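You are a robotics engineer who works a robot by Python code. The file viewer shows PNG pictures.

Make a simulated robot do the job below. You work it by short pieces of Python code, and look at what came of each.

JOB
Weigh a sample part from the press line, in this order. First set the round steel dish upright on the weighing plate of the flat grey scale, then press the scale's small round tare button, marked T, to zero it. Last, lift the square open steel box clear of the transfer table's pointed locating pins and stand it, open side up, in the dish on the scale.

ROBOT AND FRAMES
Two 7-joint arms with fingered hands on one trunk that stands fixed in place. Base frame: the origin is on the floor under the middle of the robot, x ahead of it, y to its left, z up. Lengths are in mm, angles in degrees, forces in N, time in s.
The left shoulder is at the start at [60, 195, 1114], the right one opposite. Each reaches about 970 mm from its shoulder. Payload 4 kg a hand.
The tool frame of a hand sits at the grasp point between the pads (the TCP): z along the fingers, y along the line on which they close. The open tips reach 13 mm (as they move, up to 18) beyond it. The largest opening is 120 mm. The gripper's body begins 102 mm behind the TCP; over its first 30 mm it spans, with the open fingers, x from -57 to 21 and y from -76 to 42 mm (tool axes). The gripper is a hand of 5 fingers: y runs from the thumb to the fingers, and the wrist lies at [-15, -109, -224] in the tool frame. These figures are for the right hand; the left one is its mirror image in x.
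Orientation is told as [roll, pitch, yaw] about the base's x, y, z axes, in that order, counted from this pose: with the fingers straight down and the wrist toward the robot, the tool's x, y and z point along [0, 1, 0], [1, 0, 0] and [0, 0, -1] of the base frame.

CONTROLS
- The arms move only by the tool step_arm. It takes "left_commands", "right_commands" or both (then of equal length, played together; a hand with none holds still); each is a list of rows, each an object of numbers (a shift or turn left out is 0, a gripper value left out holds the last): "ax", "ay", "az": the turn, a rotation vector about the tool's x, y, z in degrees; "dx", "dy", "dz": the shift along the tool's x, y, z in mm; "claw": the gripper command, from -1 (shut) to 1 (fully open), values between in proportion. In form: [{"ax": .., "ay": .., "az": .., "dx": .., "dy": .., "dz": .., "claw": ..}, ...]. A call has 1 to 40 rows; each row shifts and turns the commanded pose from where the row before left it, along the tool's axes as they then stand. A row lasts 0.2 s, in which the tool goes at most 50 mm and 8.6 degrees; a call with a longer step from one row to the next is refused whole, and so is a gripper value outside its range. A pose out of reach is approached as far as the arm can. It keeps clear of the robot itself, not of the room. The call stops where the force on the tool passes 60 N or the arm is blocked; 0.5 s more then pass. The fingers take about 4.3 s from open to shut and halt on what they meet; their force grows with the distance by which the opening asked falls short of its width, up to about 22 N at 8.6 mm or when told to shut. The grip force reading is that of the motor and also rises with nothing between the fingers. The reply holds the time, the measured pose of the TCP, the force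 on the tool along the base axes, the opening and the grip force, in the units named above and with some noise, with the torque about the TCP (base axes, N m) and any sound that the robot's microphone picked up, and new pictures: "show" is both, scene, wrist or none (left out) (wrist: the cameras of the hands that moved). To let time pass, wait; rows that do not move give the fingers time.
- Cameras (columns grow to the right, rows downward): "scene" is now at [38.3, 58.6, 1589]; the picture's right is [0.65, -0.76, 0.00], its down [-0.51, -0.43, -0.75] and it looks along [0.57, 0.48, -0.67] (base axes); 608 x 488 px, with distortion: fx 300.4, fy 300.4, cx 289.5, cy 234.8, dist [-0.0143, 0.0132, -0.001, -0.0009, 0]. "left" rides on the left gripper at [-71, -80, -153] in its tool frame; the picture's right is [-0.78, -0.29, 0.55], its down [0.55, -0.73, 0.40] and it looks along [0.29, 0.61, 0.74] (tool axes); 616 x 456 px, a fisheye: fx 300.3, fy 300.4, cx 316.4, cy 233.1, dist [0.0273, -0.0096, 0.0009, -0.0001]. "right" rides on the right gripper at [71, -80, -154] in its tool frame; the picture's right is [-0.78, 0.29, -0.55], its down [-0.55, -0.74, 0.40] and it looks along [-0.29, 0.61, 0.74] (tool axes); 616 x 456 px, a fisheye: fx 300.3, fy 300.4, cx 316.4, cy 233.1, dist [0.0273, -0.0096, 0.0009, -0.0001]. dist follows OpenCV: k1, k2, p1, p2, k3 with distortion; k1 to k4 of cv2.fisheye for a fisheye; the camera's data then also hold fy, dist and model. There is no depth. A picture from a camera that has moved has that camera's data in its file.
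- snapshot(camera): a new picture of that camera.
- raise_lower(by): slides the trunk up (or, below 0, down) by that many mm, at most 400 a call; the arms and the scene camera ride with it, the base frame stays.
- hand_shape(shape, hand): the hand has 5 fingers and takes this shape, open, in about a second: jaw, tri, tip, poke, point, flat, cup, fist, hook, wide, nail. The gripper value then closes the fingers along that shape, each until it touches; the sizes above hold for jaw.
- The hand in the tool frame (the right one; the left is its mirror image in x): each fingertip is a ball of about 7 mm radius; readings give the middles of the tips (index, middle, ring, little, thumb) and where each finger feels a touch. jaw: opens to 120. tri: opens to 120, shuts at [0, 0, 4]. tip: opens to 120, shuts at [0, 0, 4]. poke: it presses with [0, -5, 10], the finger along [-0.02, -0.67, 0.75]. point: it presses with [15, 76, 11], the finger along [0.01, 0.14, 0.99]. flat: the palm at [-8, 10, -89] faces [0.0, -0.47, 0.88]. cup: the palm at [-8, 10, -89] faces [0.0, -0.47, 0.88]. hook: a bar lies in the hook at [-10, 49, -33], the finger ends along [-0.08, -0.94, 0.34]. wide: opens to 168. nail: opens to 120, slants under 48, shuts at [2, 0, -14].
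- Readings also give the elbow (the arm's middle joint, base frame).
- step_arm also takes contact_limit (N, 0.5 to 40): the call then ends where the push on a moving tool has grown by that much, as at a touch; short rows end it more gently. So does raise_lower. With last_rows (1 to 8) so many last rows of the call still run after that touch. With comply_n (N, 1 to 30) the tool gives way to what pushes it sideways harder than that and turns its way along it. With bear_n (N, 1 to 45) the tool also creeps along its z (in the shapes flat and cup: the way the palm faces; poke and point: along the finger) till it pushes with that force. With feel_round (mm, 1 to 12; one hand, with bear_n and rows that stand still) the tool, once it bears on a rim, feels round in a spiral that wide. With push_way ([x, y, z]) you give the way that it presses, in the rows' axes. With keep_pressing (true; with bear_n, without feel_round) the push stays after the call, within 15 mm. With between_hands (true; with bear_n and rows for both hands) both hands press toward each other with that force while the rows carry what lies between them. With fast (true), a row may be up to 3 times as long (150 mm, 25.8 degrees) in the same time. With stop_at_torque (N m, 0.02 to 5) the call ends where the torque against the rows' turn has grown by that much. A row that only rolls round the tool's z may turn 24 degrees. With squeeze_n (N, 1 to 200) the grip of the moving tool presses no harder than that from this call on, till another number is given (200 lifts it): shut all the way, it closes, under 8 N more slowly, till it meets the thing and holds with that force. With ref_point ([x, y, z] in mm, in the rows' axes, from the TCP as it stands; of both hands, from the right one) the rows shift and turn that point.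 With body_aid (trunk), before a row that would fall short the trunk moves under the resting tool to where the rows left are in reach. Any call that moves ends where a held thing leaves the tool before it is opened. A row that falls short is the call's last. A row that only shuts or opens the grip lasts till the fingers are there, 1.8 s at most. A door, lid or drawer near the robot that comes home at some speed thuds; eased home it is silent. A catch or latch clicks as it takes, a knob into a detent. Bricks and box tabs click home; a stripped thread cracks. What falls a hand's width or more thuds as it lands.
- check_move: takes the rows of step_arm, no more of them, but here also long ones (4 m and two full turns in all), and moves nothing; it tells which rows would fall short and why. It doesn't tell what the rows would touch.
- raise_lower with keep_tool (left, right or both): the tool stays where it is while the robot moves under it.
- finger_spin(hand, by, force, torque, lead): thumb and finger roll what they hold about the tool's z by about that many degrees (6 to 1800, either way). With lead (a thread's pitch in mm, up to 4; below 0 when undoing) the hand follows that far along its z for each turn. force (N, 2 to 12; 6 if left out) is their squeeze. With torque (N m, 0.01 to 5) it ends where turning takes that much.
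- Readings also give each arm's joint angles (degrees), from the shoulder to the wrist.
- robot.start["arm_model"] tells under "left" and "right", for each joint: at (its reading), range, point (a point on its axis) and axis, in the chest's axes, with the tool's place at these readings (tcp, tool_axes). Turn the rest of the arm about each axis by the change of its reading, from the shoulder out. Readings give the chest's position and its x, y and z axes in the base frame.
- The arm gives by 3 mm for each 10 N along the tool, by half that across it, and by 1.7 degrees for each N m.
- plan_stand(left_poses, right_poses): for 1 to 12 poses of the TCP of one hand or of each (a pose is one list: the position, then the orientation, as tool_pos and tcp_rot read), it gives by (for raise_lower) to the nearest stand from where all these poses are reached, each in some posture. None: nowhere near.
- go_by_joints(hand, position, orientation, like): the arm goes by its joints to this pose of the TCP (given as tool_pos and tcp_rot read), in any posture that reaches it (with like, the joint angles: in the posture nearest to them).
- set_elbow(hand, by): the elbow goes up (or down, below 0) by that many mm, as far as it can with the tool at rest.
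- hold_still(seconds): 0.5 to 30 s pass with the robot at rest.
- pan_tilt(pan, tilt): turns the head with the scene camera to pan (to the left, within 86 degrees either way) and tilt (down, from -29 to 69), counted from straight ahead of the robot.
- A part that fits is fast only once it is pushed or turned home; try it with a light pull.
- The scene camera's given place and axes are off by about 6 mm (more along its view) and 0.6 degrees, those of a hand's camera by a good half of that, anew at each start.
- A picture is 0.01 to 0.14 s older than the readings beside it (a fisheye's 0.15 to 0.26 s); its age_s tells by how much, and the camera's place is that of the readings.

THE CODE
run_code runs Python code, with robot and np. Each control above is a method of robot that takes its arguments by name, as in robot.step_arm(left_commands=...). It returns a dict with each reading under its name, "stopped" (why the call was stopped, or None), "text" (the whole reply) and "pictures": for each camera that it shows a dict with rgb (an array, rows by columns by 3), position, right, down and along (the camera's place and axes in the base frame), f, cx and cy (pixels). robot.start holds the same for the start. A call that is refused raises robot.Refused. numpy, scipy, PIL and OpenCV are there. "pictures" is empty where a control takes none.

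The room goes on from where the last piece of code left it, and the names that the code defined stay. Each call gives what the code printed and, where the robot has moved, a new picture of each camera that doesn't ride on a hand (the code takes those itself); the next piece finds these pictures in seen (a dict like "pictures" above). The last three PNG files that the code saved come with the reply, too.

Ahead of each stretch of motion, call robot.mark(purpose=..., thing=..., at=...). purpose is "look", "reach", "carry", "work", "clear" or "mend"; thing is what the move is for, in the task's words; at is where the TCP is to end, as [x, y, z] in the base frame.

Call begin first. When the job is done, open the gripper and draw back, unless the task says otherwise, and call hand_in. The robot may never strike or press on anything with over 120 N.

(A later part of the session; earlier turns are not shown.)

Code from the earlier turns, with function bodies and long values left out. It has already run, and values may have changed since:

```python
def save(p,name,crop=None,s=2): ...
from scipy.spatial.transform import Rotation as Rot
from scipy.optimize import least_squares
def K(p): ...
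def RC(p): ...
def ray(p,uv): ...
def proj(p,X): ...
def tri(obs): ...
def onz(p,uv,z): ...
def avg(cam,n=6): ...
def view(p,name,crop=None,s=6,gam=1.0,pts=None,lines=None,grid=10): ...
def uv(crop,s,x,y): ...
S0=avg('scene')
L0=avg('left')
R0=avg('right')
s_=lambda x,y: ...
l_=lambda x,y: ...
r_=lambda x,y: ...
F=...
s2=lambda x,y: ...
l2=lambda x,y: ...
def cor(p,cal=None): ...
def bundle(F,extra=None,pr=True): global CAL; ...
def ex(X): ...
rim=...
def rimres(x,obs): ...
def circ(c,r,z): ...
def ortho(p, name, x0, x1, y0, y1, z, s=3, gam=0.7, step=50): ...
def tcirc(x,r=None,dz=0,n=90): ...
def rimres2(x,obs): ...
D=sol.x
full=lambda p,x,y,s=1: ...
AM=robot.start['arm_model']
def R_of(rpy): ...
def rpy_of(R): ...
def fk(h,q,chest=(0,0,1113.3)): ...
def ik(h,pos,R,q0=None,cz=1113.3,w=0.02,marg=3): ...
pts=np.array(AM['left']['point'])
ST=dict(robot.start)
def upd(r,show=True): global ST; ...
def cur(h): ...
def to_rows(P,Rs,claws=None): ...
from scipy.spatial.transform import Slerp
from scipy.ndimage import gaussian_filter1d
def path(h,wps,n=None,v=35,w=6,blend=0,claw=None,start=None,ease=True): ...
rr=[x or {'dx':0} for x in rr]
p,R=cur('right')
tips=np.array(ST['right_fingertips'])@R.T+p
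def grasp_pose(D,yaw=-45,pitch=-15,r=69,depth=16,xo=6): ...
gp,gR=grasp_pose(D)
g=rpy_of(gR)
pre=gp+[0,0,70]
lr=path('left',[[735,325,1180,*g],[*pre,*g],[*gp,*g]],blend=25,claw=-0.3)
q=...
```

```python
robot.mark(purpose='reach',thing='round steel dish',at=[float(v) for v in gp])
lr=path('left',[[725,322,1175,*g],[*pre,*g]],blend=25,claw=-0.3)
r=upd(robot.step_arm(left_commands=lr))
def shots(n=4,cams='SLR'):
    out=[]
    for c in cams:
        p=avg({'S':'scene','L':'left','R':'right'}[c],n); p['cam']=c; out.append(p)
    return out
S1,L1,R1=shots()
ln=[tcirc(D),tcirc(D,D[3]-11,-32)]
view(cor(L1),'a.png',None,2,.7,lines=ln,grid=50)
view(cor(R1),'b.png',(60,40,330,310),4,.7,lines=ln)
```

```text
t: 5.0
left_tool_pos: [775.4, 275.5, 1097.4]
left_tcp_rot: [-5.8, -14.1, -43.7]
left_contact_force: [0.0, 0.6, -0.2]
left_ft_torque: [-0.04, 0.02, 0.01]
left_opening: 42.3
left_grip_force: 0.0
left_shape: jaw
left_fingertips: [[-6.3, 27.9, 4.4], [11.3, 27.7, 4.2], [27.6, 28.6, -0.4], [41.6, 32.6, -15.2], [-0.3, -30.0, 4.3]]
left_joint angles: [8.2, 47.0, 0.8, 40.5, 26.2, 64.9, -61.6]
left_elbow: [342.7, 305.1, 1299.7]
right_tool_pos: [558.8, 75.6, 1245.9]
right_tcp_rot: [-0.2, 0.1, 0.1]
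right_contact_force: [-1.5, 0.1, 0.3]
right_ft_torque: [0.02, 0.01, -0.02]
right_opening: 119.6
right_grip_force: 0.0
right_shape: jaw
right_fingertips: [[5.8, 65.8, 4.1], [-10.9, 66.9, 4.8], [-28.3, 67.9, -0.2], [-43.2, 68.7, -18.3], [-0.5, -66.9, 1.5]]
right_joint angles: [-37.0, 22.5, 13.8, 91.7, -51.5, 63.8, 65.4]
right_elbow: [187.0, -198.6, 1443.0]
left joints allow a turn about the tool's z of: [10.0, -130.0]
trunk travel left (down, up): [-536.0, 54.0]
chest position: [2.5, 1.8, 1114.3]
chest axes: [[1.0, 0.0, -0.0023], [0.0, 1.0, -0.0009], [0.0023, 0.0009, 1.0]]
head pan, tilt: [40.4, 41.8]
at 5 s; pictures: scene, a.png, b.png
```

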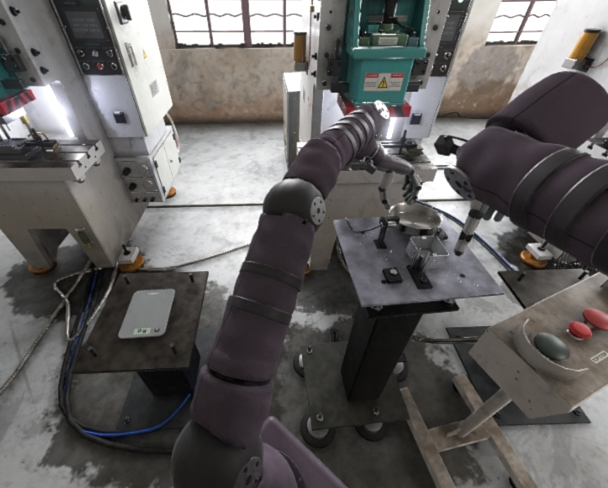

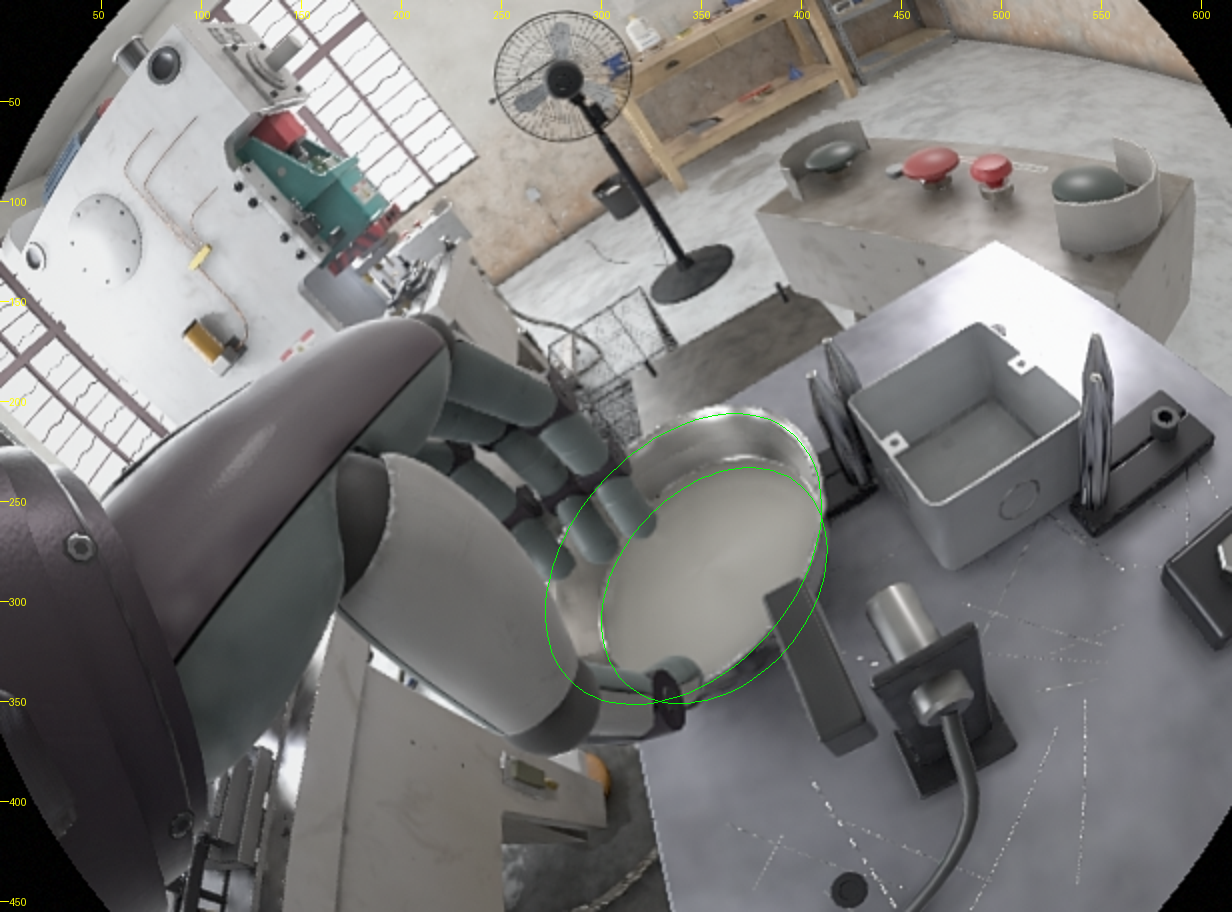

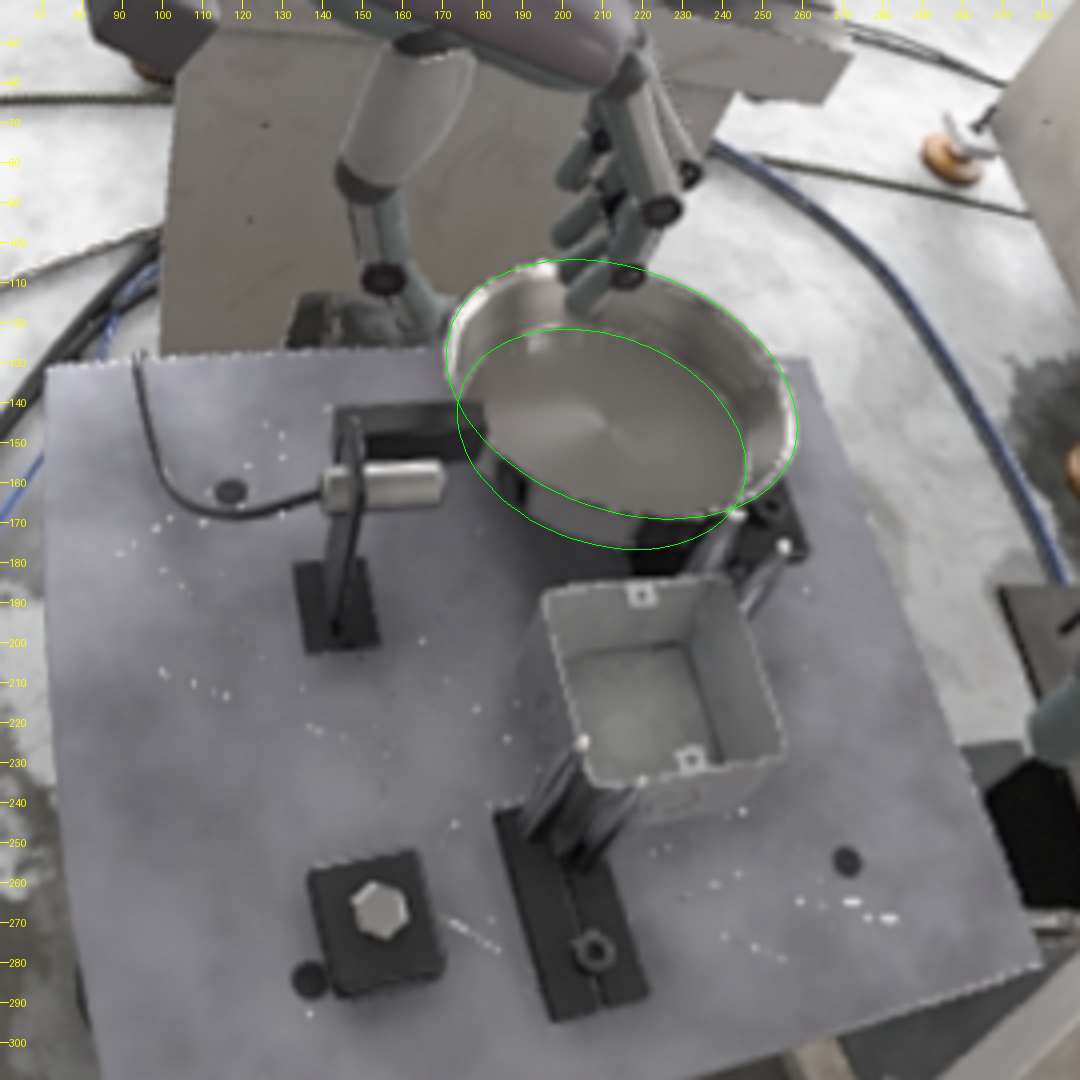

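```python
view(L1,'a.png',(390,110,616,300),6,.8)
view(L1,'b.png',(260,190,450,456),4.5,.8)
view(L1,'c.png',(430,55,616,140),6,.8)
```

```text
at 5 s; pictures: a.png, b.png, c.png
```

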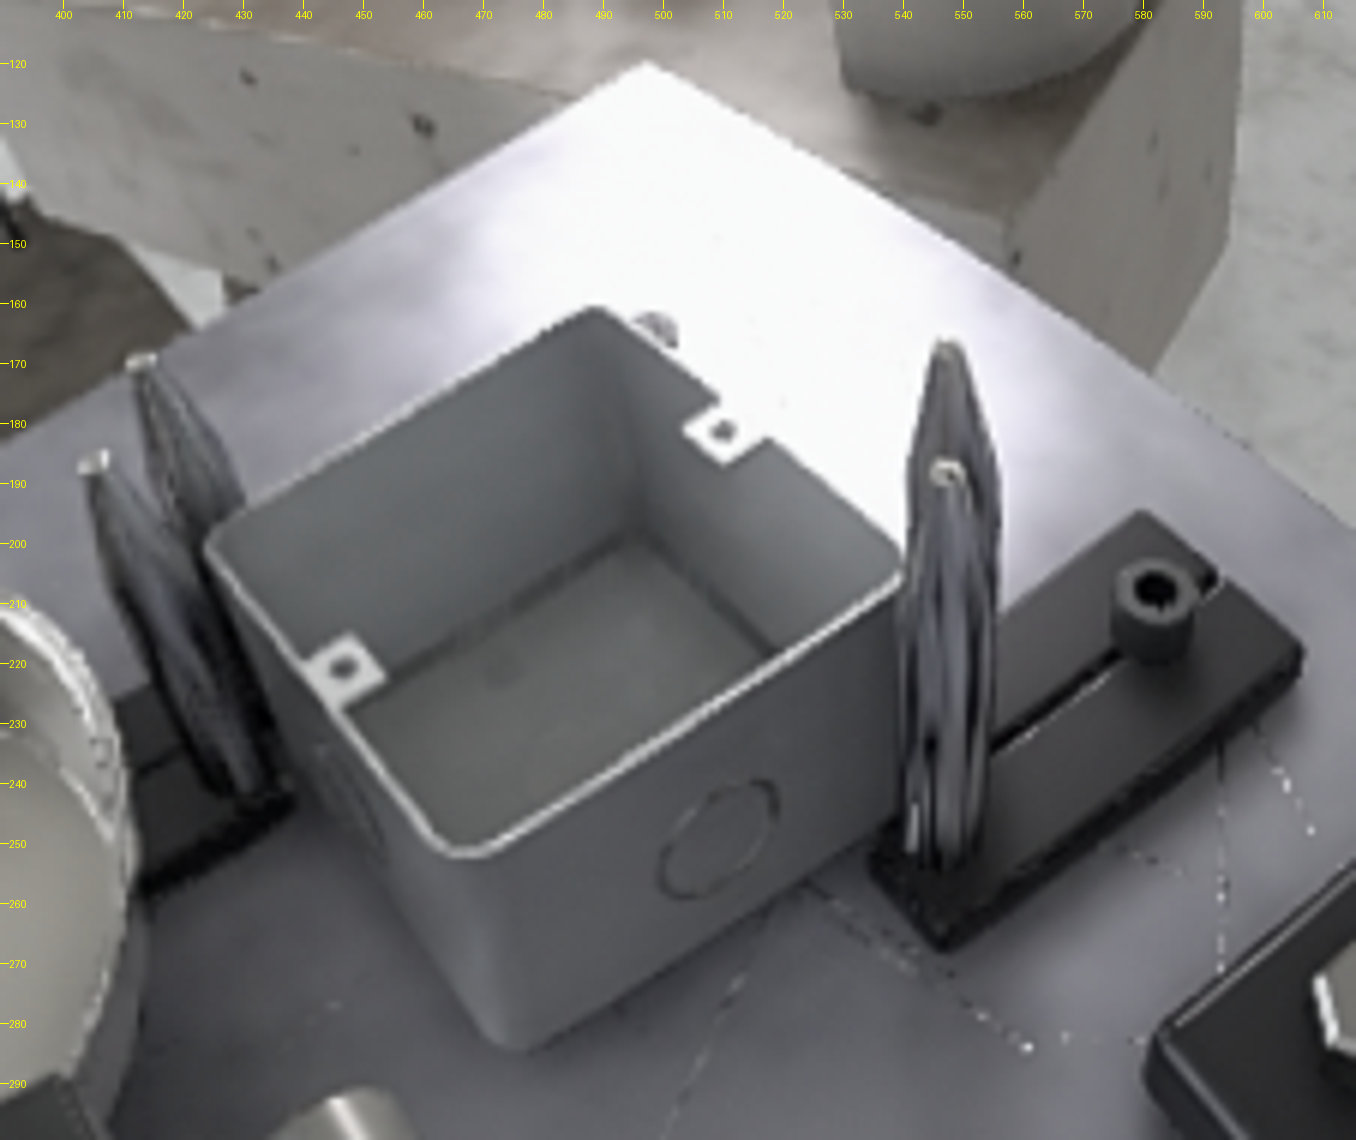

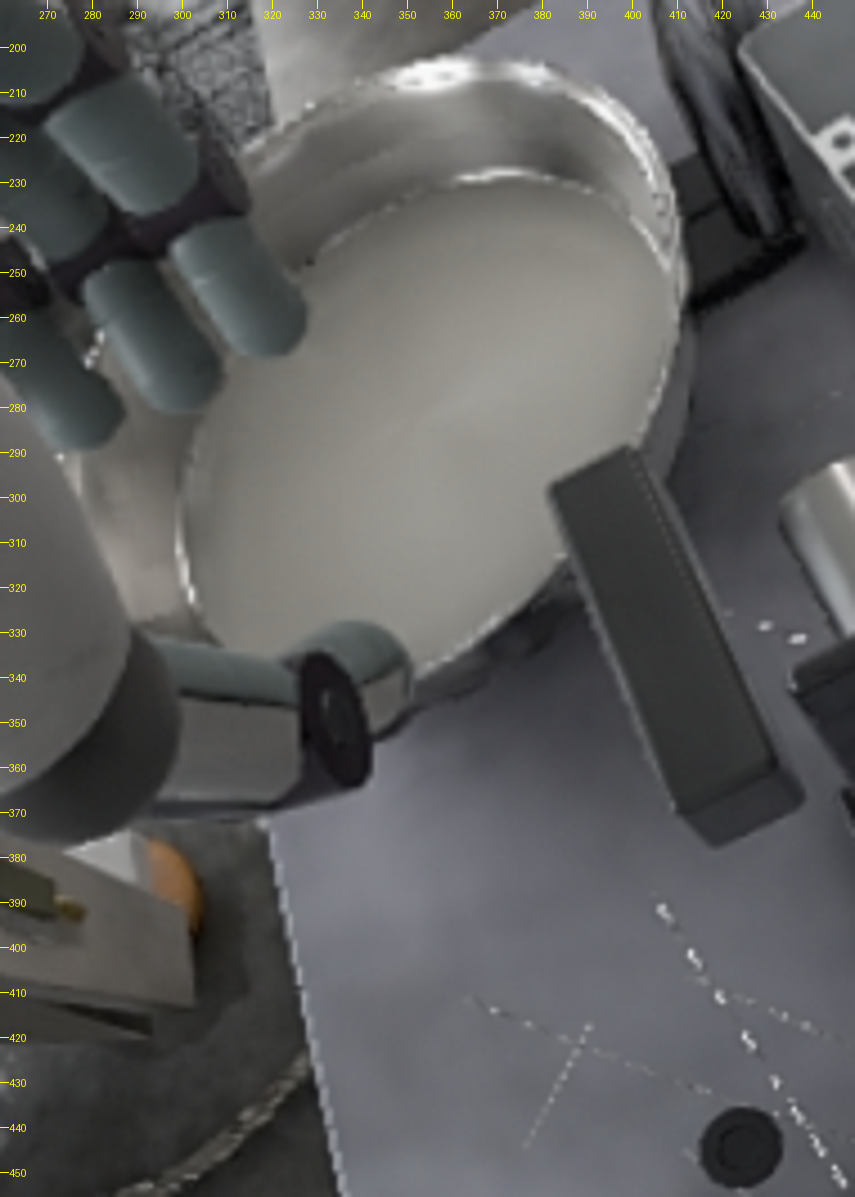

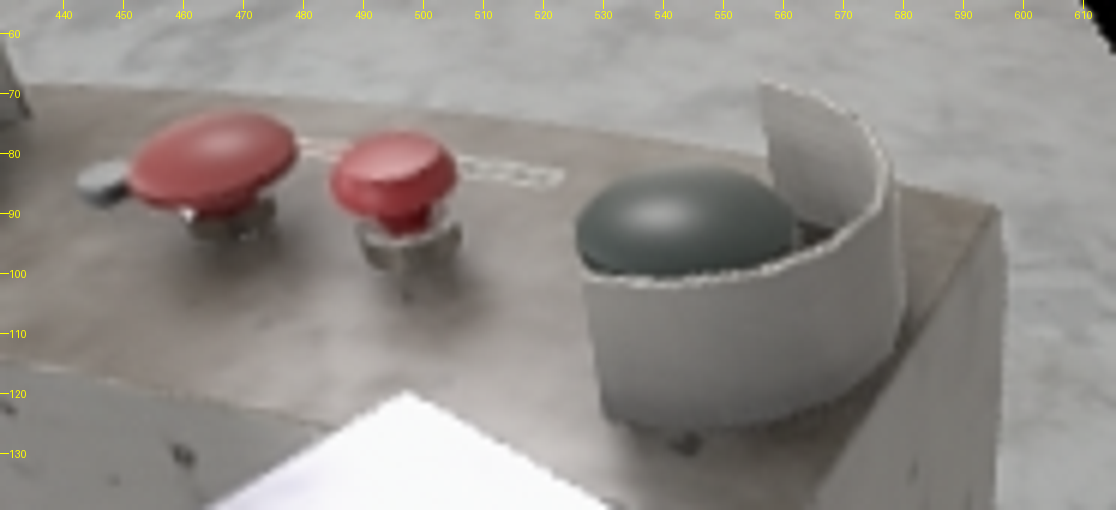

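```python
a1=lambda x,y:(L1,uv((390,110),6,x,y)); b1=lambda x,y:(L1,uv((260,190),4.5,x,y))
for k,o in {'tNR':a1(647,61),'tabF':a1(343,668),'tabN':a1(723,430),'pin1':a1(947,471),'pin2':a1(947,348),'pin3':a1(95,463),'pin4':a1(141,362),'bolt':a1(1155,590),'hole3':b1(741,1147)}.items(): F[k].append(o)
F['barE1']=[r_(484,205),l_(325,378),b1(549,486)]; F['barE2']=[r_(486,228),l_(362,374),b1(629,446)]
X=bundle(F,ex)
rim+= [b1(*a) for a in [(260,135),(330,90),(400,64),(470,57),(550,66),(620,108),(665,170),(682,240),(677,330),(658,405),(545,575),(490,630),(430,668),(62,457),(90,355)]]
sol=least_squares(rimres2,D,args=(rim,),loss='soft_l1');print(sol.x.round(1),sol.fun.round(1)); D=sol.x
flo=[b1(*a) for a in [(500,175),(590,188),(650,240),(400,197),(330,245),(182,520),(190,595),(193,445)]]+[r_(*a) for a in [(745,250),(530,131),(600,128),(690,165),(490,155)]]
s2_=least_squares(lambda y:rimres2(np.r_[D[:3]+Rot.from_rotvec(np.radians([D[4],D[5],0])).apply([0,0,-y[0]]),y[1],D[4:]],flo),[30,64]);print(s2_.x,s2_.fun.round(1))
ln=[tcirc(D),tcirc(D,s2_.x[1],-s2_.x[0])]
view(cor(L1),'a.png',(260,190,450,380),5,.8,lines=ln)
```

```text
{'S': array([ 0.47,  0.37, -0.3 , -0.94, -1.13,  5.7 ]), 'L': array([-0.01,  0.15, -0.28,  2.07,  0.96, -3.02]), 'R': array([ 0.01,  0.13,  0.2 ,  0.96,  0.64, -5.38])}
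tFL [ 695.9  433.  1002.1] sd [2.  2.2 2.3] [[0.2, -0.1], [-0.2, -0.4], [-0.3, 0.1]]
tNL [ 472.5  200.4 1002.1] sd [1.3 1.4 2.3] [[0.4, -0.3], [-0.3, -0.0], [-0.1, 0.3]]
tNR [ 730.3  -47.5 1002.4] sd [1.3 1.6 2.2] [[0.8, -0.4], [-0.3, 0.1], [-0.1, 0.0], [0.3, 0.2]]
hole1 [ 720.9   49.  1002.6] sd [1.6 1.5 2.3] [[-0.0, 0.1], [0.1, 0.3], [0.1, -0.2]]
hole2 [ 570.   194.7 1002.5] sd [1.4 1.4 2.3] [[-0.3, 0.1], [0.0, -0.0], [0.1, -0.0]]
hole3 [ 701.9  331.  1002.8] sd [1.7 1.8 2.3] [[0.0, -0.1], [0.4, 0.5], [0.4, -0.2], [-0.0, 0.1]]
hex [ 596.4  185.4 1025.1] sd [1.5 1.4 2.5] [[0.1, 0.1], [0.2, 0.0], [-0.1, -0.2]]
tabF [ 736.1  172.5 1052. ] sd [1.5 1.5 2.2] [[0.0, 0.1], [0.2, 0.0], [-0.0, -0.2], [0.0, -0.0]]
tabN [ 690.9  125.6 1051.9] sd [1.3 1.4 2.1] [[0.4, 0.1], [-0.1, 0.1], [0.0, -0.2], [0.1, 0.0]]
bFL [ 713.8  199.9 1051.6] sd [2.1 1.6 2.8] [[-0.8, 0.5], [0.1, -0.3], [0.1, -0.2]]
bNR [ 715.    97.1 1050.4] sd [2.  1.5 2.7] [[-0.5, -0.0], [0.2, 0.0], [0.3, -0.1]]
pin1 [ 657.5  159.3 1078.7] sd [1.3 1.4 2.1] [[-0.3, -0.4], [0.3, 0.0], [-0.2, 0.3], [-0.2, -0.1]]
pin2 [ 658.2  137.3 1077.7] sd [1.2 1.4 2. ] [[-0.1, 0.1], [-0.7, 0.4], [-0.4, -0.3]]
pin3 [ 769.6  160.1 1077.2] sd [1.6 1.6 2.1] [[-0.1, -0.8], [-0.2, 0.3], [-0.1, 0.1]]
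pin4 [ 769.6  139.5 1077.5] sd [1.6 1.6 2.1] [[0.2, 0.0], [-0.0, -0.1], [-0.0, 0.0]]
bolt [ 627.   118.9 1018.5] sd [1.2 1.3 2.2] [[-0.1, 0.2], [-0.1, -0.2], [-0.0, 0.0], [-0.0, 0.0]]
btn [191.  833.8 568. ] sd [ 3.1  8.1 12.4] [[0.1, 0.0], [-0.0, 0.1]]
logo [275.4 995.8 569.2] sd [ 3.7 10.4 12.5] [[0.3, -0.1], [-0.0, 0.3]]
pFL [ 239.2 1151.2  594.7] sd [ 3.9 11.9 11.5] [[-0.1, -0.1], [0.1, -0.1]]
pFR [429.3 945.  594.7] sd [ 4.5  9.3 11.5] [[0.1, -0.3], [0.2, 0.1]]
pNR [188.  720.  594.8] sd [ 2.9  6.3 11.4] [[-0.2, 0.2], [-0.1, -0.2]]
sNR [185.8 633.  549.7] sd [ 2.8  4.8 10.2] [[0.1, 0.0], [-0.0, 0.1]]
dispFR [180.9 857.6 569.2] sd [ 3.2  8.5 12.5] [[-0.1, 0.1], [-0.0, -0.2]]
barE1 [ 748.3  257.  1074.4] sd [1.8 1.7 2.4] [[0.5, -0.3], [-0.2, 0.1], [0.2, 0.1]]
barE2 [ 737.7  249.2 1076.8] sd [1.7 1.7 2.3] [[0.3, 0.1], [-0.6, -0.3], [0.1, 0.1]]
[ 823.8  231.6 1048.4   74.4   -4.5    3.8] [ 0.3  0.5  0.5  0.3 -0.2 -1.1 -1.6 -1.6 -0.1  1.7  1.2  1.1  0.1 -0.8
  0.6  0.2  0.3  0.3  0.2 -0.  -0.4 -0.4  0.2  0.6  0.7  0.1 -0.1  0.7
  0.4  0.5  0.1 -0.8  0.  -0.3 -0.4  1.2 -0.5  0.9  1.2  0.8 -0.3 -0.2
 -0.5  0.  -0.1 -0.3  0.1 -0.7  0.2 -0.1 -0.7 -0.2]
[29.42547208 63.076691  ] [ 0.1  0.6 -0.1  0.8 -0.2 -0.8  0.1 -0.6 -0.7  0.6  0.4  0.1 -0.1]
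at 5 s; pictures: a.png
```

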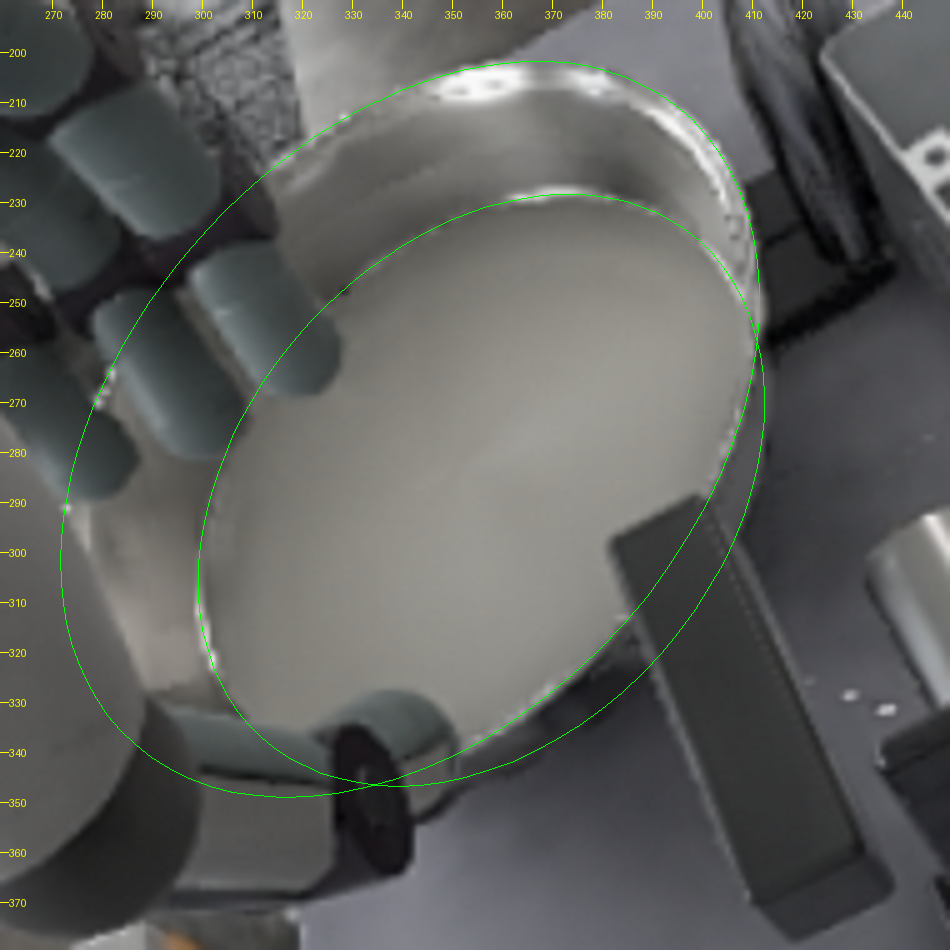

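```python
Rd=Rot.from_rotvec(np.radians([D[4],D[5],0])).as_matrix()
for dep in (29,32,35,38,41):
    c=D[:3]-Rd[:,2]*dep; print(dep,(proj(cor(R0),c)-r_(608,229)[1]).round(1),(proj(cor(S0),c)-s_(622,235)[1]).round(1),proj(cor(L1),c).round(1))
def tipsW(h='left'):
    p,R=cur(h); return np.array(ST[h+'_fingertips'])@R.T+p
def balls(p,C,r=7):
    out=[]
    for c in C:
        d=c-p['position']; d/=np.linalg.norm(d); a=np.cross(d,[.1,.2,1]); a/=np.linalg.norm(a); b=np.cross(d,a); t=np.linspace(0,6.284,30)
        out.append(c+r*(np.outer(np.cos(t),a)+np.outer(np.sin(t),b)))
    return out
view(cor(L1),'a.png',(220,200,400,380),5,.8,lines=balls(cor(L1),tipsW()))
view(cor(R1),'b.png',(140,60,270,180),8,.7,lines=balls(cor(R1),tipsW())+ln)
view(cor(S1),'c.png',(365,160,455,250),10,.7,lines=balls(cor(S1),tipsW())+ln)
```

```text
29 [ 0.5 -0.5] [-0.4 -0.5] [350.3 282.7]
32 [-0.   0.7] [-0.6  0.3] [351.9 284.1]
35 [-0.5  1.9] [-0.9  1.1] [353.5 285.5]
38 [-0.9  3.1] [-1.1  1.9] [355.1 286.9]
41 [-1.4  4.3] [-1.3  2.8] [356.7 288.2]
at 5 s; pictures: a.png, b.png, c.png
```

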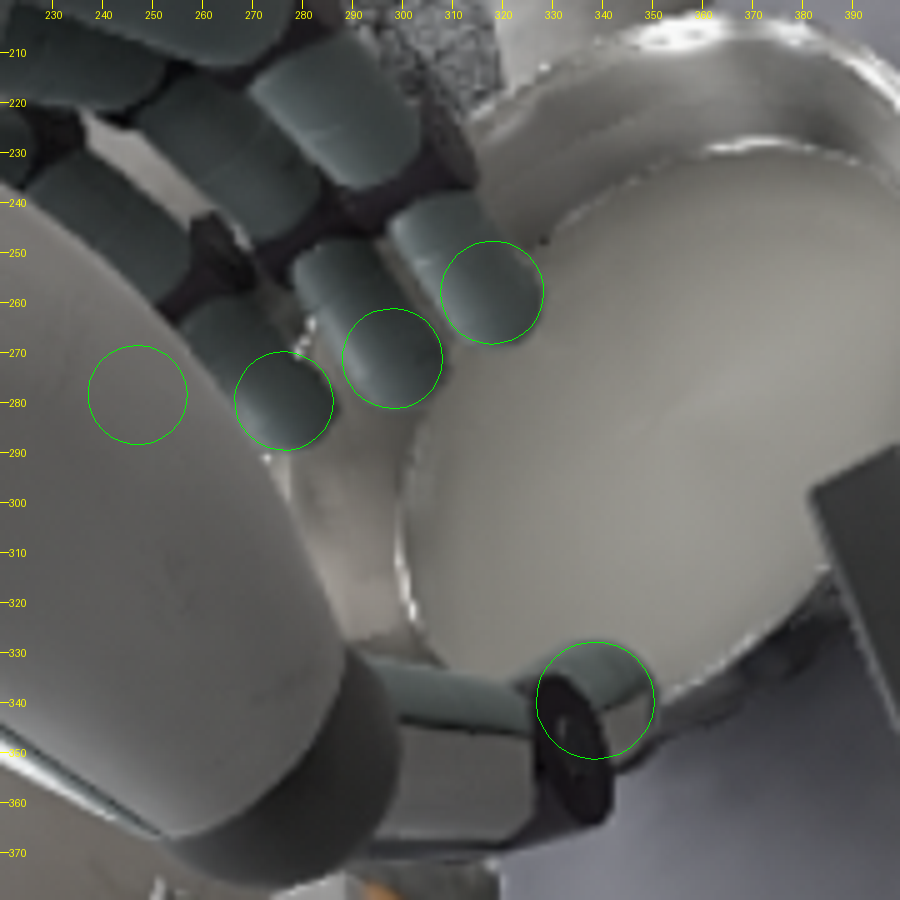

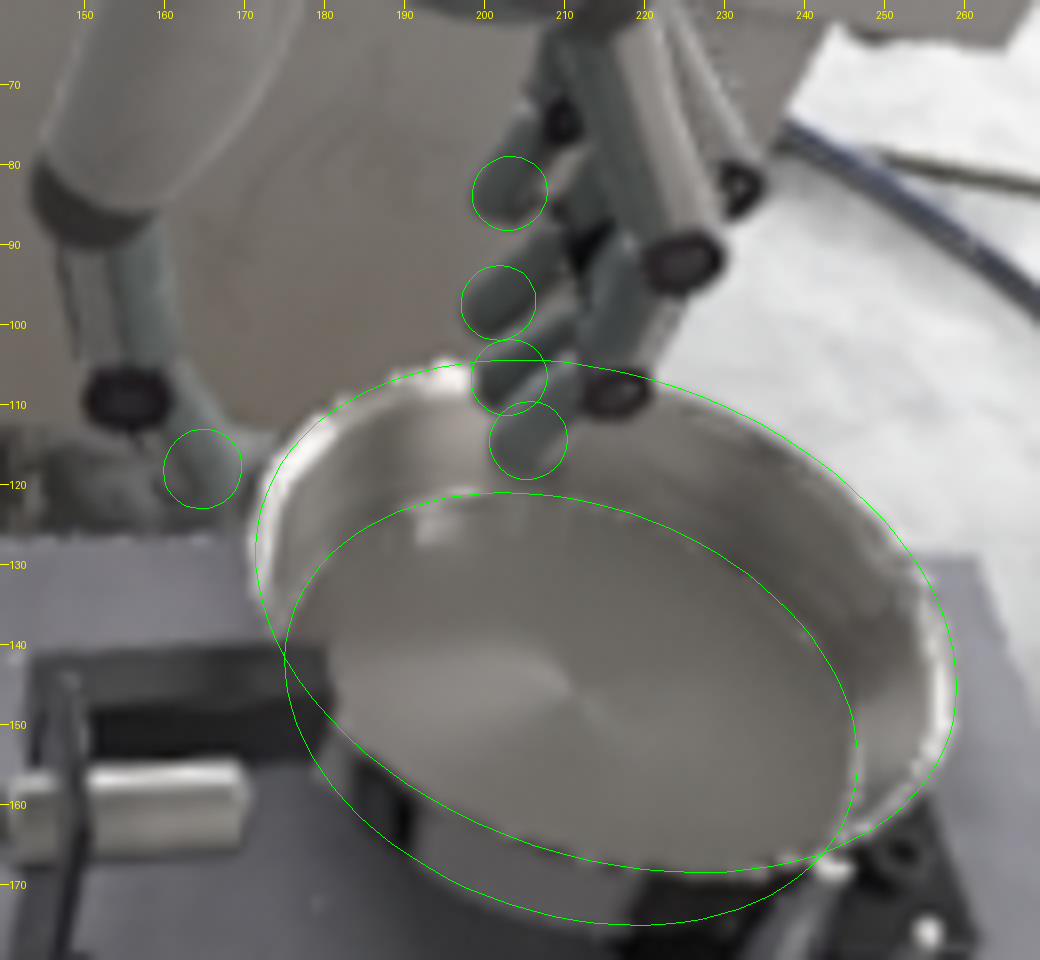

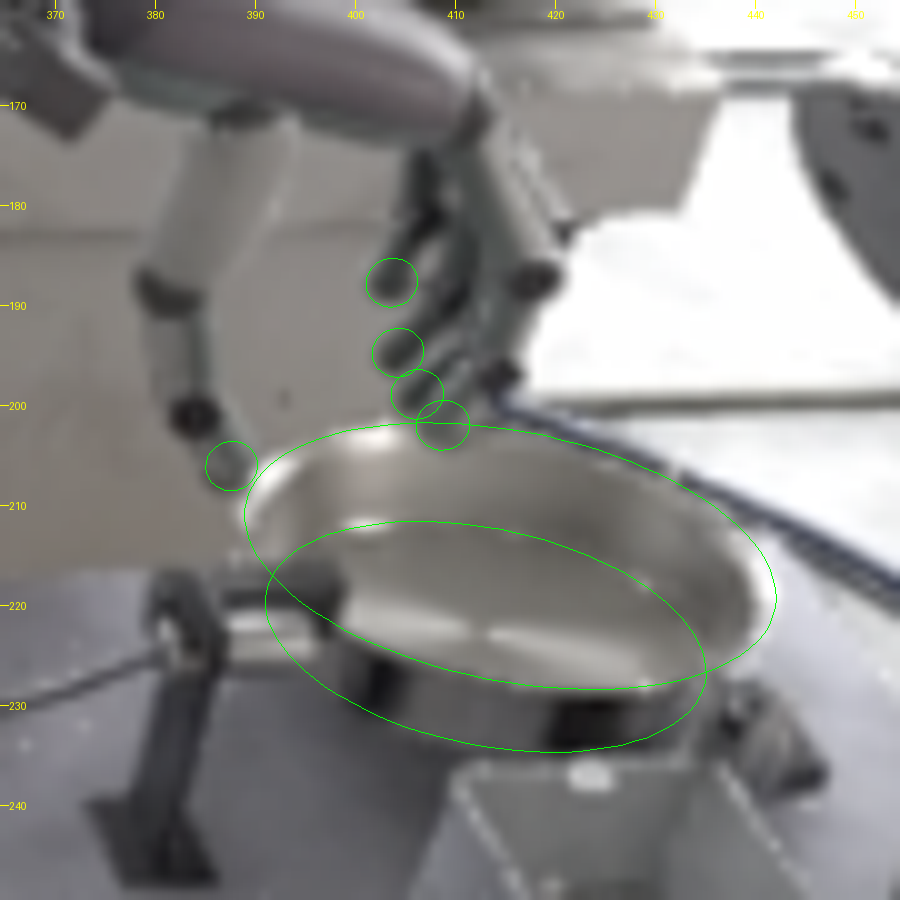

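```python
gp,gR=grasp_pose(D,r=68.5,depth=15,xo=5); g=rpy_of(gR); print(gp,g)
robot.mark(purpose='reach',thing='round steel dish',at=[float(v) for v in gp])
r=upd(robot.step_arm(left_commands=path('left',[[*gp,*g]],v=16)))
S2,L2,R2=shots()
view(cor(L2),'a.png',(220,150,500,400),4,.8,lines=balls(cor(L2),tipsW())+ln)
view(cor(R2),'b.png',(140,60,270,190),8,.7,lines=balls(cor(R2),tipsW())+ln)
```

```text
[ 770.80344977  275.31055115 1033.44692935] [ -6.06267956 -15.37261941 -43.41043908]
t: 7.0
left_tool_pos: [771.3, 275.4, 1031.9]
left_tcp_rot: [-6.2, -15.5, -43.1]
left_contact_force: [0.4, 0.5, 0.5]
left_ft_torque: [0.0, -0.01, 0.07]
left_opening: 42.3
left_grip_force: 0.0
left_shape: jaw
left_fingertips: [[-6.3, 27.9, 4.4], [11.3, 27.7, 4.2], [27.6, 28.6, -0.4], [41.6, 32.6, -15.2], [-0.3, -30.0, 4.3]]
left_joint angles: [11.6, 47.1, 2.4, 49.7, 30.0, 57.2, -69.0]
left_elbow: [338.0, 319.5, 1295.6]
right_tool_pos: [558.9, 75.7, 1245.9]
right_tcp_rot: [-0.2, 0.1, 0.1]
right_contact_force: [0.1, -1.1, -0.7]
right_ft_torque: [-0.01, -0.01, 0.01]
right_opening: 119.6
right_grip_force: 0.0
right_shape: jaw
right_fingertips: [[5.8, 65.8, 4.1], [-10.9, 66.9, 4.8], [-28.3, 67.9, -0.2], [-43.2, 68.7, -18.3], [-0.5, -66.9, 1.5]]
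right_joint angles: [-37.0, 22.5, 13.8, 91.7, -51.5, 63.8, 65.4]
right_elbow: [187.0, -198.6, 1443.0]
left joints allow a turn about the tool's z of: [20.0, -100.0]
trunk travel left (down, up): [-536.0, 54.0]
chest position: [2.5, 1.9, 1114.3]
chest axes: [[1.0, 0.0, -0.0023], [0.0, 1.0, -0.001], [0.0023, 0.001, 1.0]]
head pan, tilt: [40.4, 41.8]
at 7 s; pictures: scene, a.png, b.png
```

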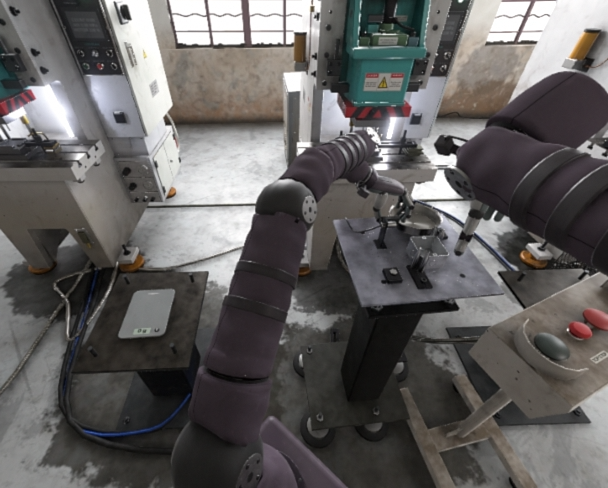

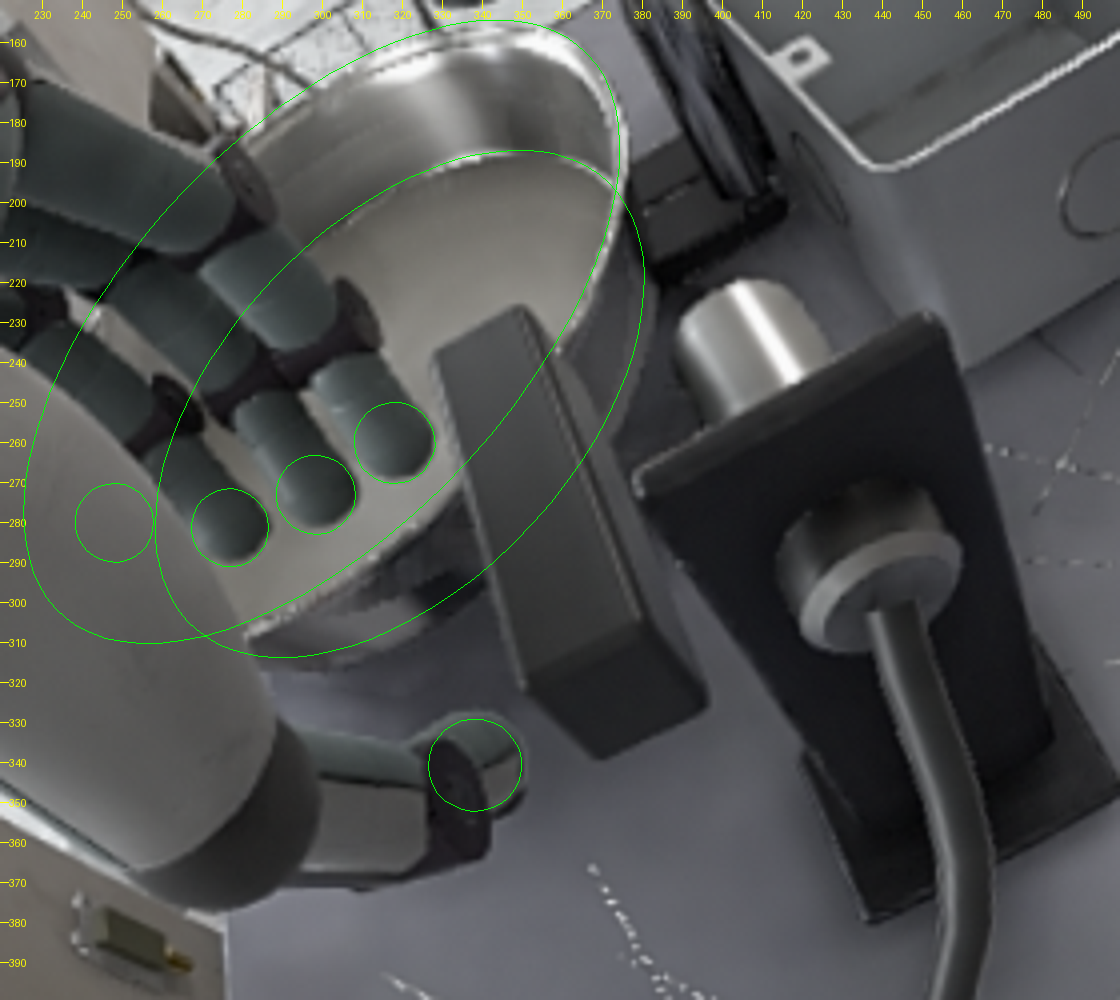

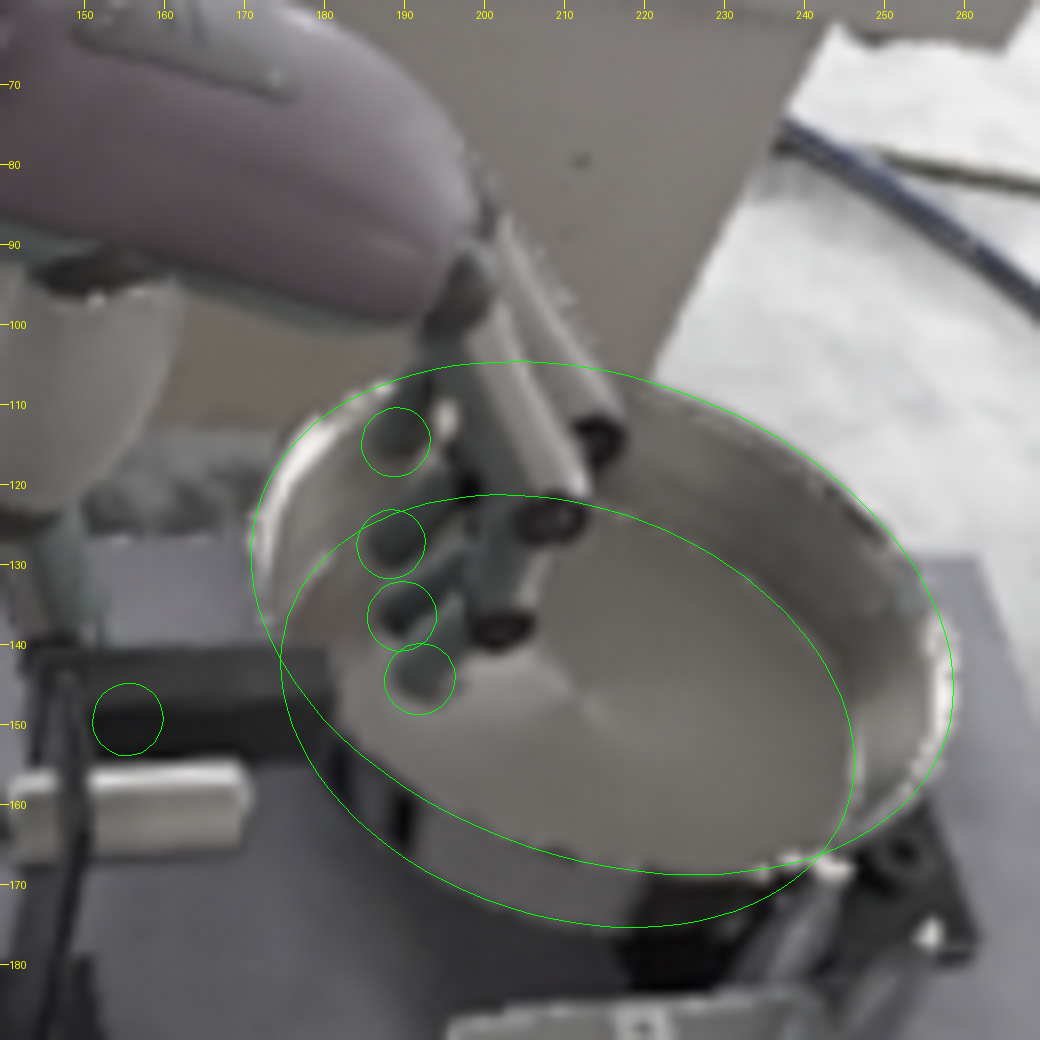

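```python
def brief(r):
    upd(r,False); print('\n'.join(l for l in r['text'].split('\n') if not l.startswith(('right_','chest axes','head'))), '\nstopped:',r['stopped']); return r
r=brief(robot.step_arm(left_commands=[{'claw':-1},{'dx':0},{'dx':0}]))
S3,L3,R3=shots()
view(cor(L3),'a.png',(200,130,480,400),4,.8,lines=balls(cor(L3),tipsW())+ln)
view(cor(R3),'b.png',(140,60,270,190),8,.7,lines=balls(cor(R3),tipsW())+ln)
```

```text
t: 9.4
left_tool_pos: [771.5, 275.1, 1032.1]
left_tcp_rot: [-6.0, -15.6, -43.2]
left_contact_force: [1.9, -0.4, 1.7]
left_mean force: [0.47, -0.36, 0.26]
left_ft_torque: [0.02, -0.08, 0.0]
left_opening: 0.9
left_grip_force: 15.7
left_shape: jaw
left_fingertips: [[-6.9, 6.7, 3.0], [11.1, 4.6, 4.2], [28.5, 7.8, -0.4], [43.1, 7.6, -16.3], [-1.0, -7.8, 3.0]]
left_touch: [[-8.5, 1.5, 4.8], [12.7, 1.5, 5.9], [29.4, 2.7, 0.7], [46.2, 7.7, -8.8], [0.2, -2.7, 2.7]]
left_joint angles: [11.5, 47.0, 2.4, 49.8, 30.0, 57.1, -69.2]
left_elbow: [338.0, 319.5, 1295.6]
left joints allow a turn about the tool's z of: [20.0, -100.0]
trunk travel left (down, up): [-536.0, 54.0]
chest position: [2.5, 1.8, 1114.3] 
stopped: None
at 9 s; pictures: scene, a.png, b.png
```

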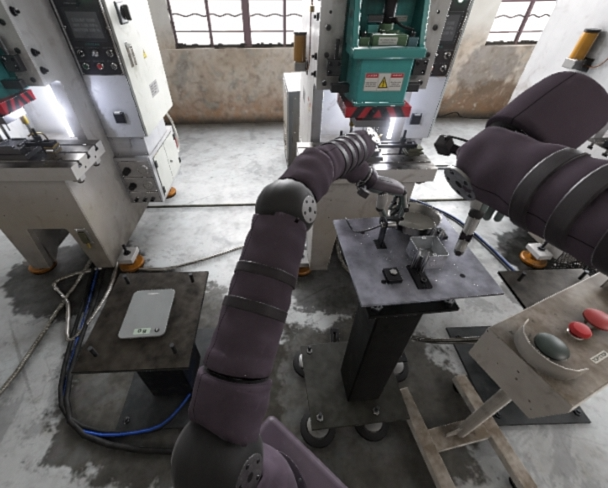

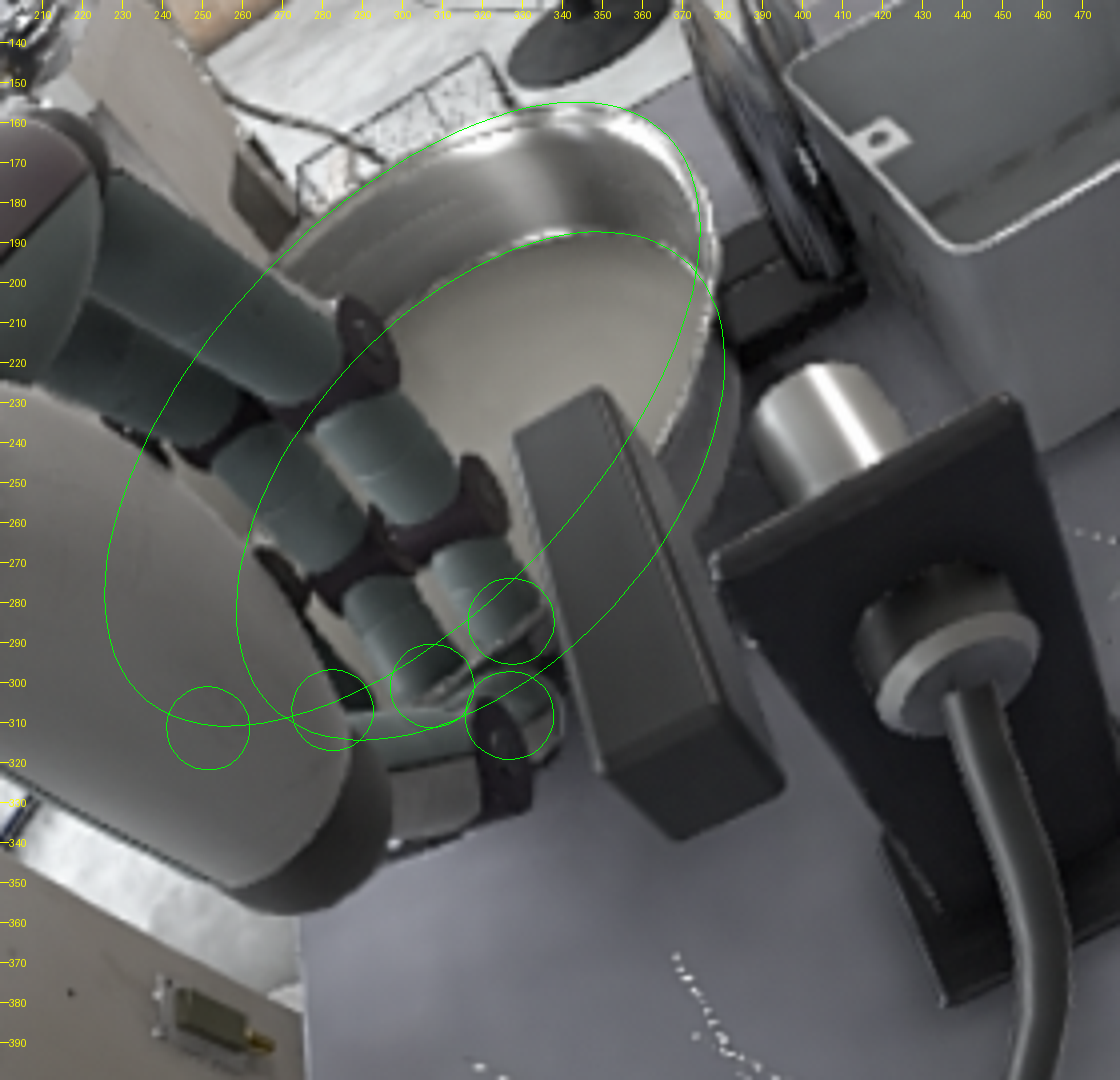

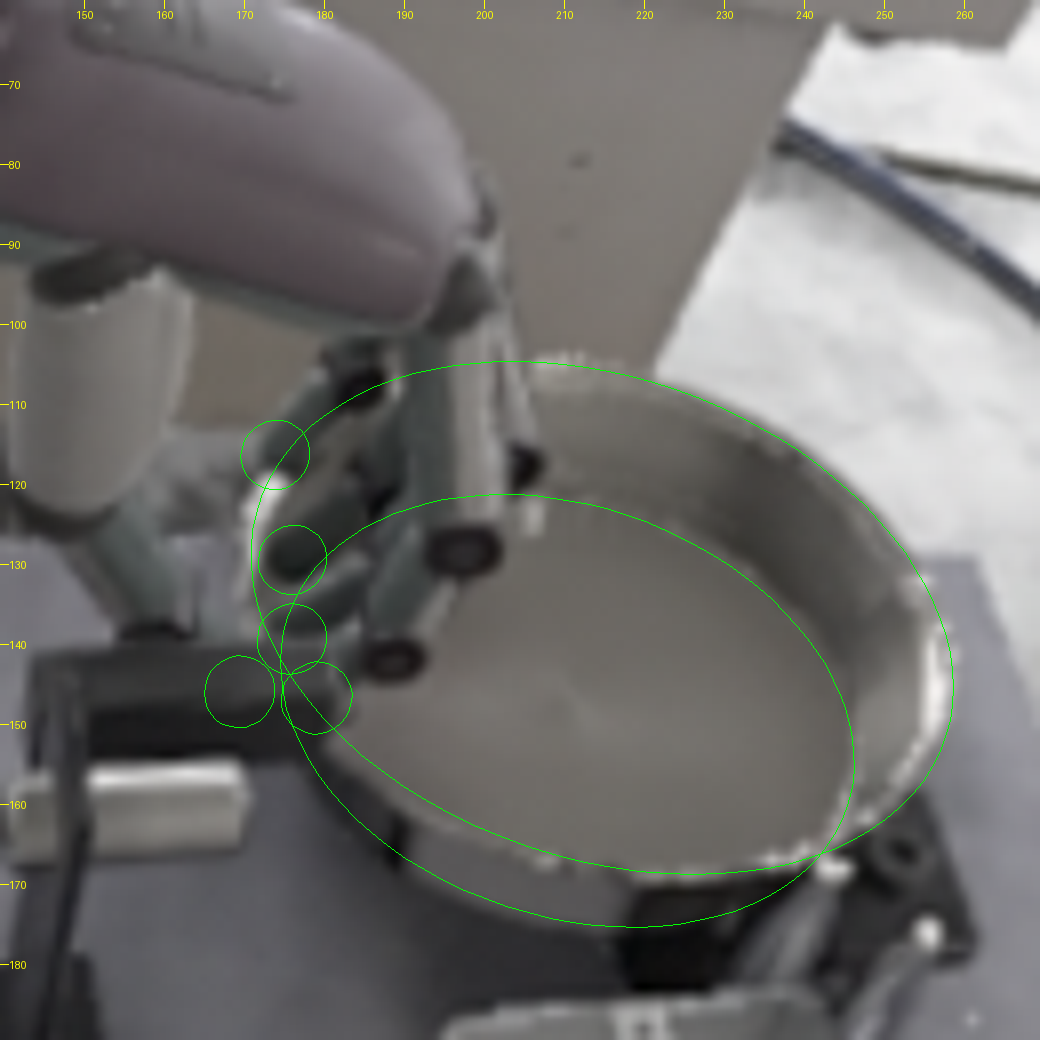

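```python
p,R=cur('left'); g=rpy_of(R)
w=[[*(p+[6,2,8]),*g],[*(p+[10,5,28]),*g],[*(p+[8,14,85]),*g]]
lr=path('left',w,v=12,blend=3)
c=robot.check_move(left_commands=lr); print(len(lr),c['text'])
if c['text'].startswith('every'):
    robot.mark(purpose='carry',thing='round steel dish',at=[float(v) for v in w[-1][:3]])
    r=brief(robot.step_arm(left_commands=lr))
    S4,L4,R4=shots()
    view(cor(L4),'a.png',(200,130,480,400),4,.8,lines=balls(cor(L4),tipsW()))
    view(cor(R4),'b.png',(150,20,300,170),7,.7,lines=balls(cor(R4),tipsW()))
    view(cor(S4),'c.png',(365,160,465,250),10,.7)
```

```text
10 every row is in reach
left fingertips at the last pose, as now bent (base frame): [[779.0, 279.0, 1117.0], [791.0, 292.0, 1115.0], [804.0, 303.0, 1118.0], [813.0, 318.0, 1132.0], [773.0, 293.0, 1113.0]]
t: 11.8
left_tool_pos: [779.4, 288.5, 1118.3]
left_tcp_rot: [-6.2, -15.3, -43.0]
left_contact_force: [-0.6, 0.7, -3.1]
left_ft_torque: [0.08, 0.1, -0.01]
left_opening: 1.1
left_grip_force: 21.5
left_shape: jaw
left_fingertips: [[-5.1, 8.1, 6.8], [11.1, 4.6, 4.2], [26.6, 8.3, 0.2], [43.0, 5.6, -16.2], [-0.4, -6.5, 1.8]]
left_touch: [[-5.4, 5.3, 4.0], [10.1, 1.1, 2.7], [27.7, 2.3, -1.2], -, [0.5, -2.4, 5.8]]
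left_joint angles: [9.6, 48.6, 2.9, 34.0, 24.9, 68.9, -59.3]
left_elbow: [343.5, 308.4, 1290.1]
left joints allow a turn about the tool's z of: [0.0, -130.0]
trunk travel left (down, up): [-536.0, 54.0]
chest position: [2.8, 1.9, 1114.2] 
stopped: None
at 12 s; pictures: scene, a.png, b.png, c.png
```

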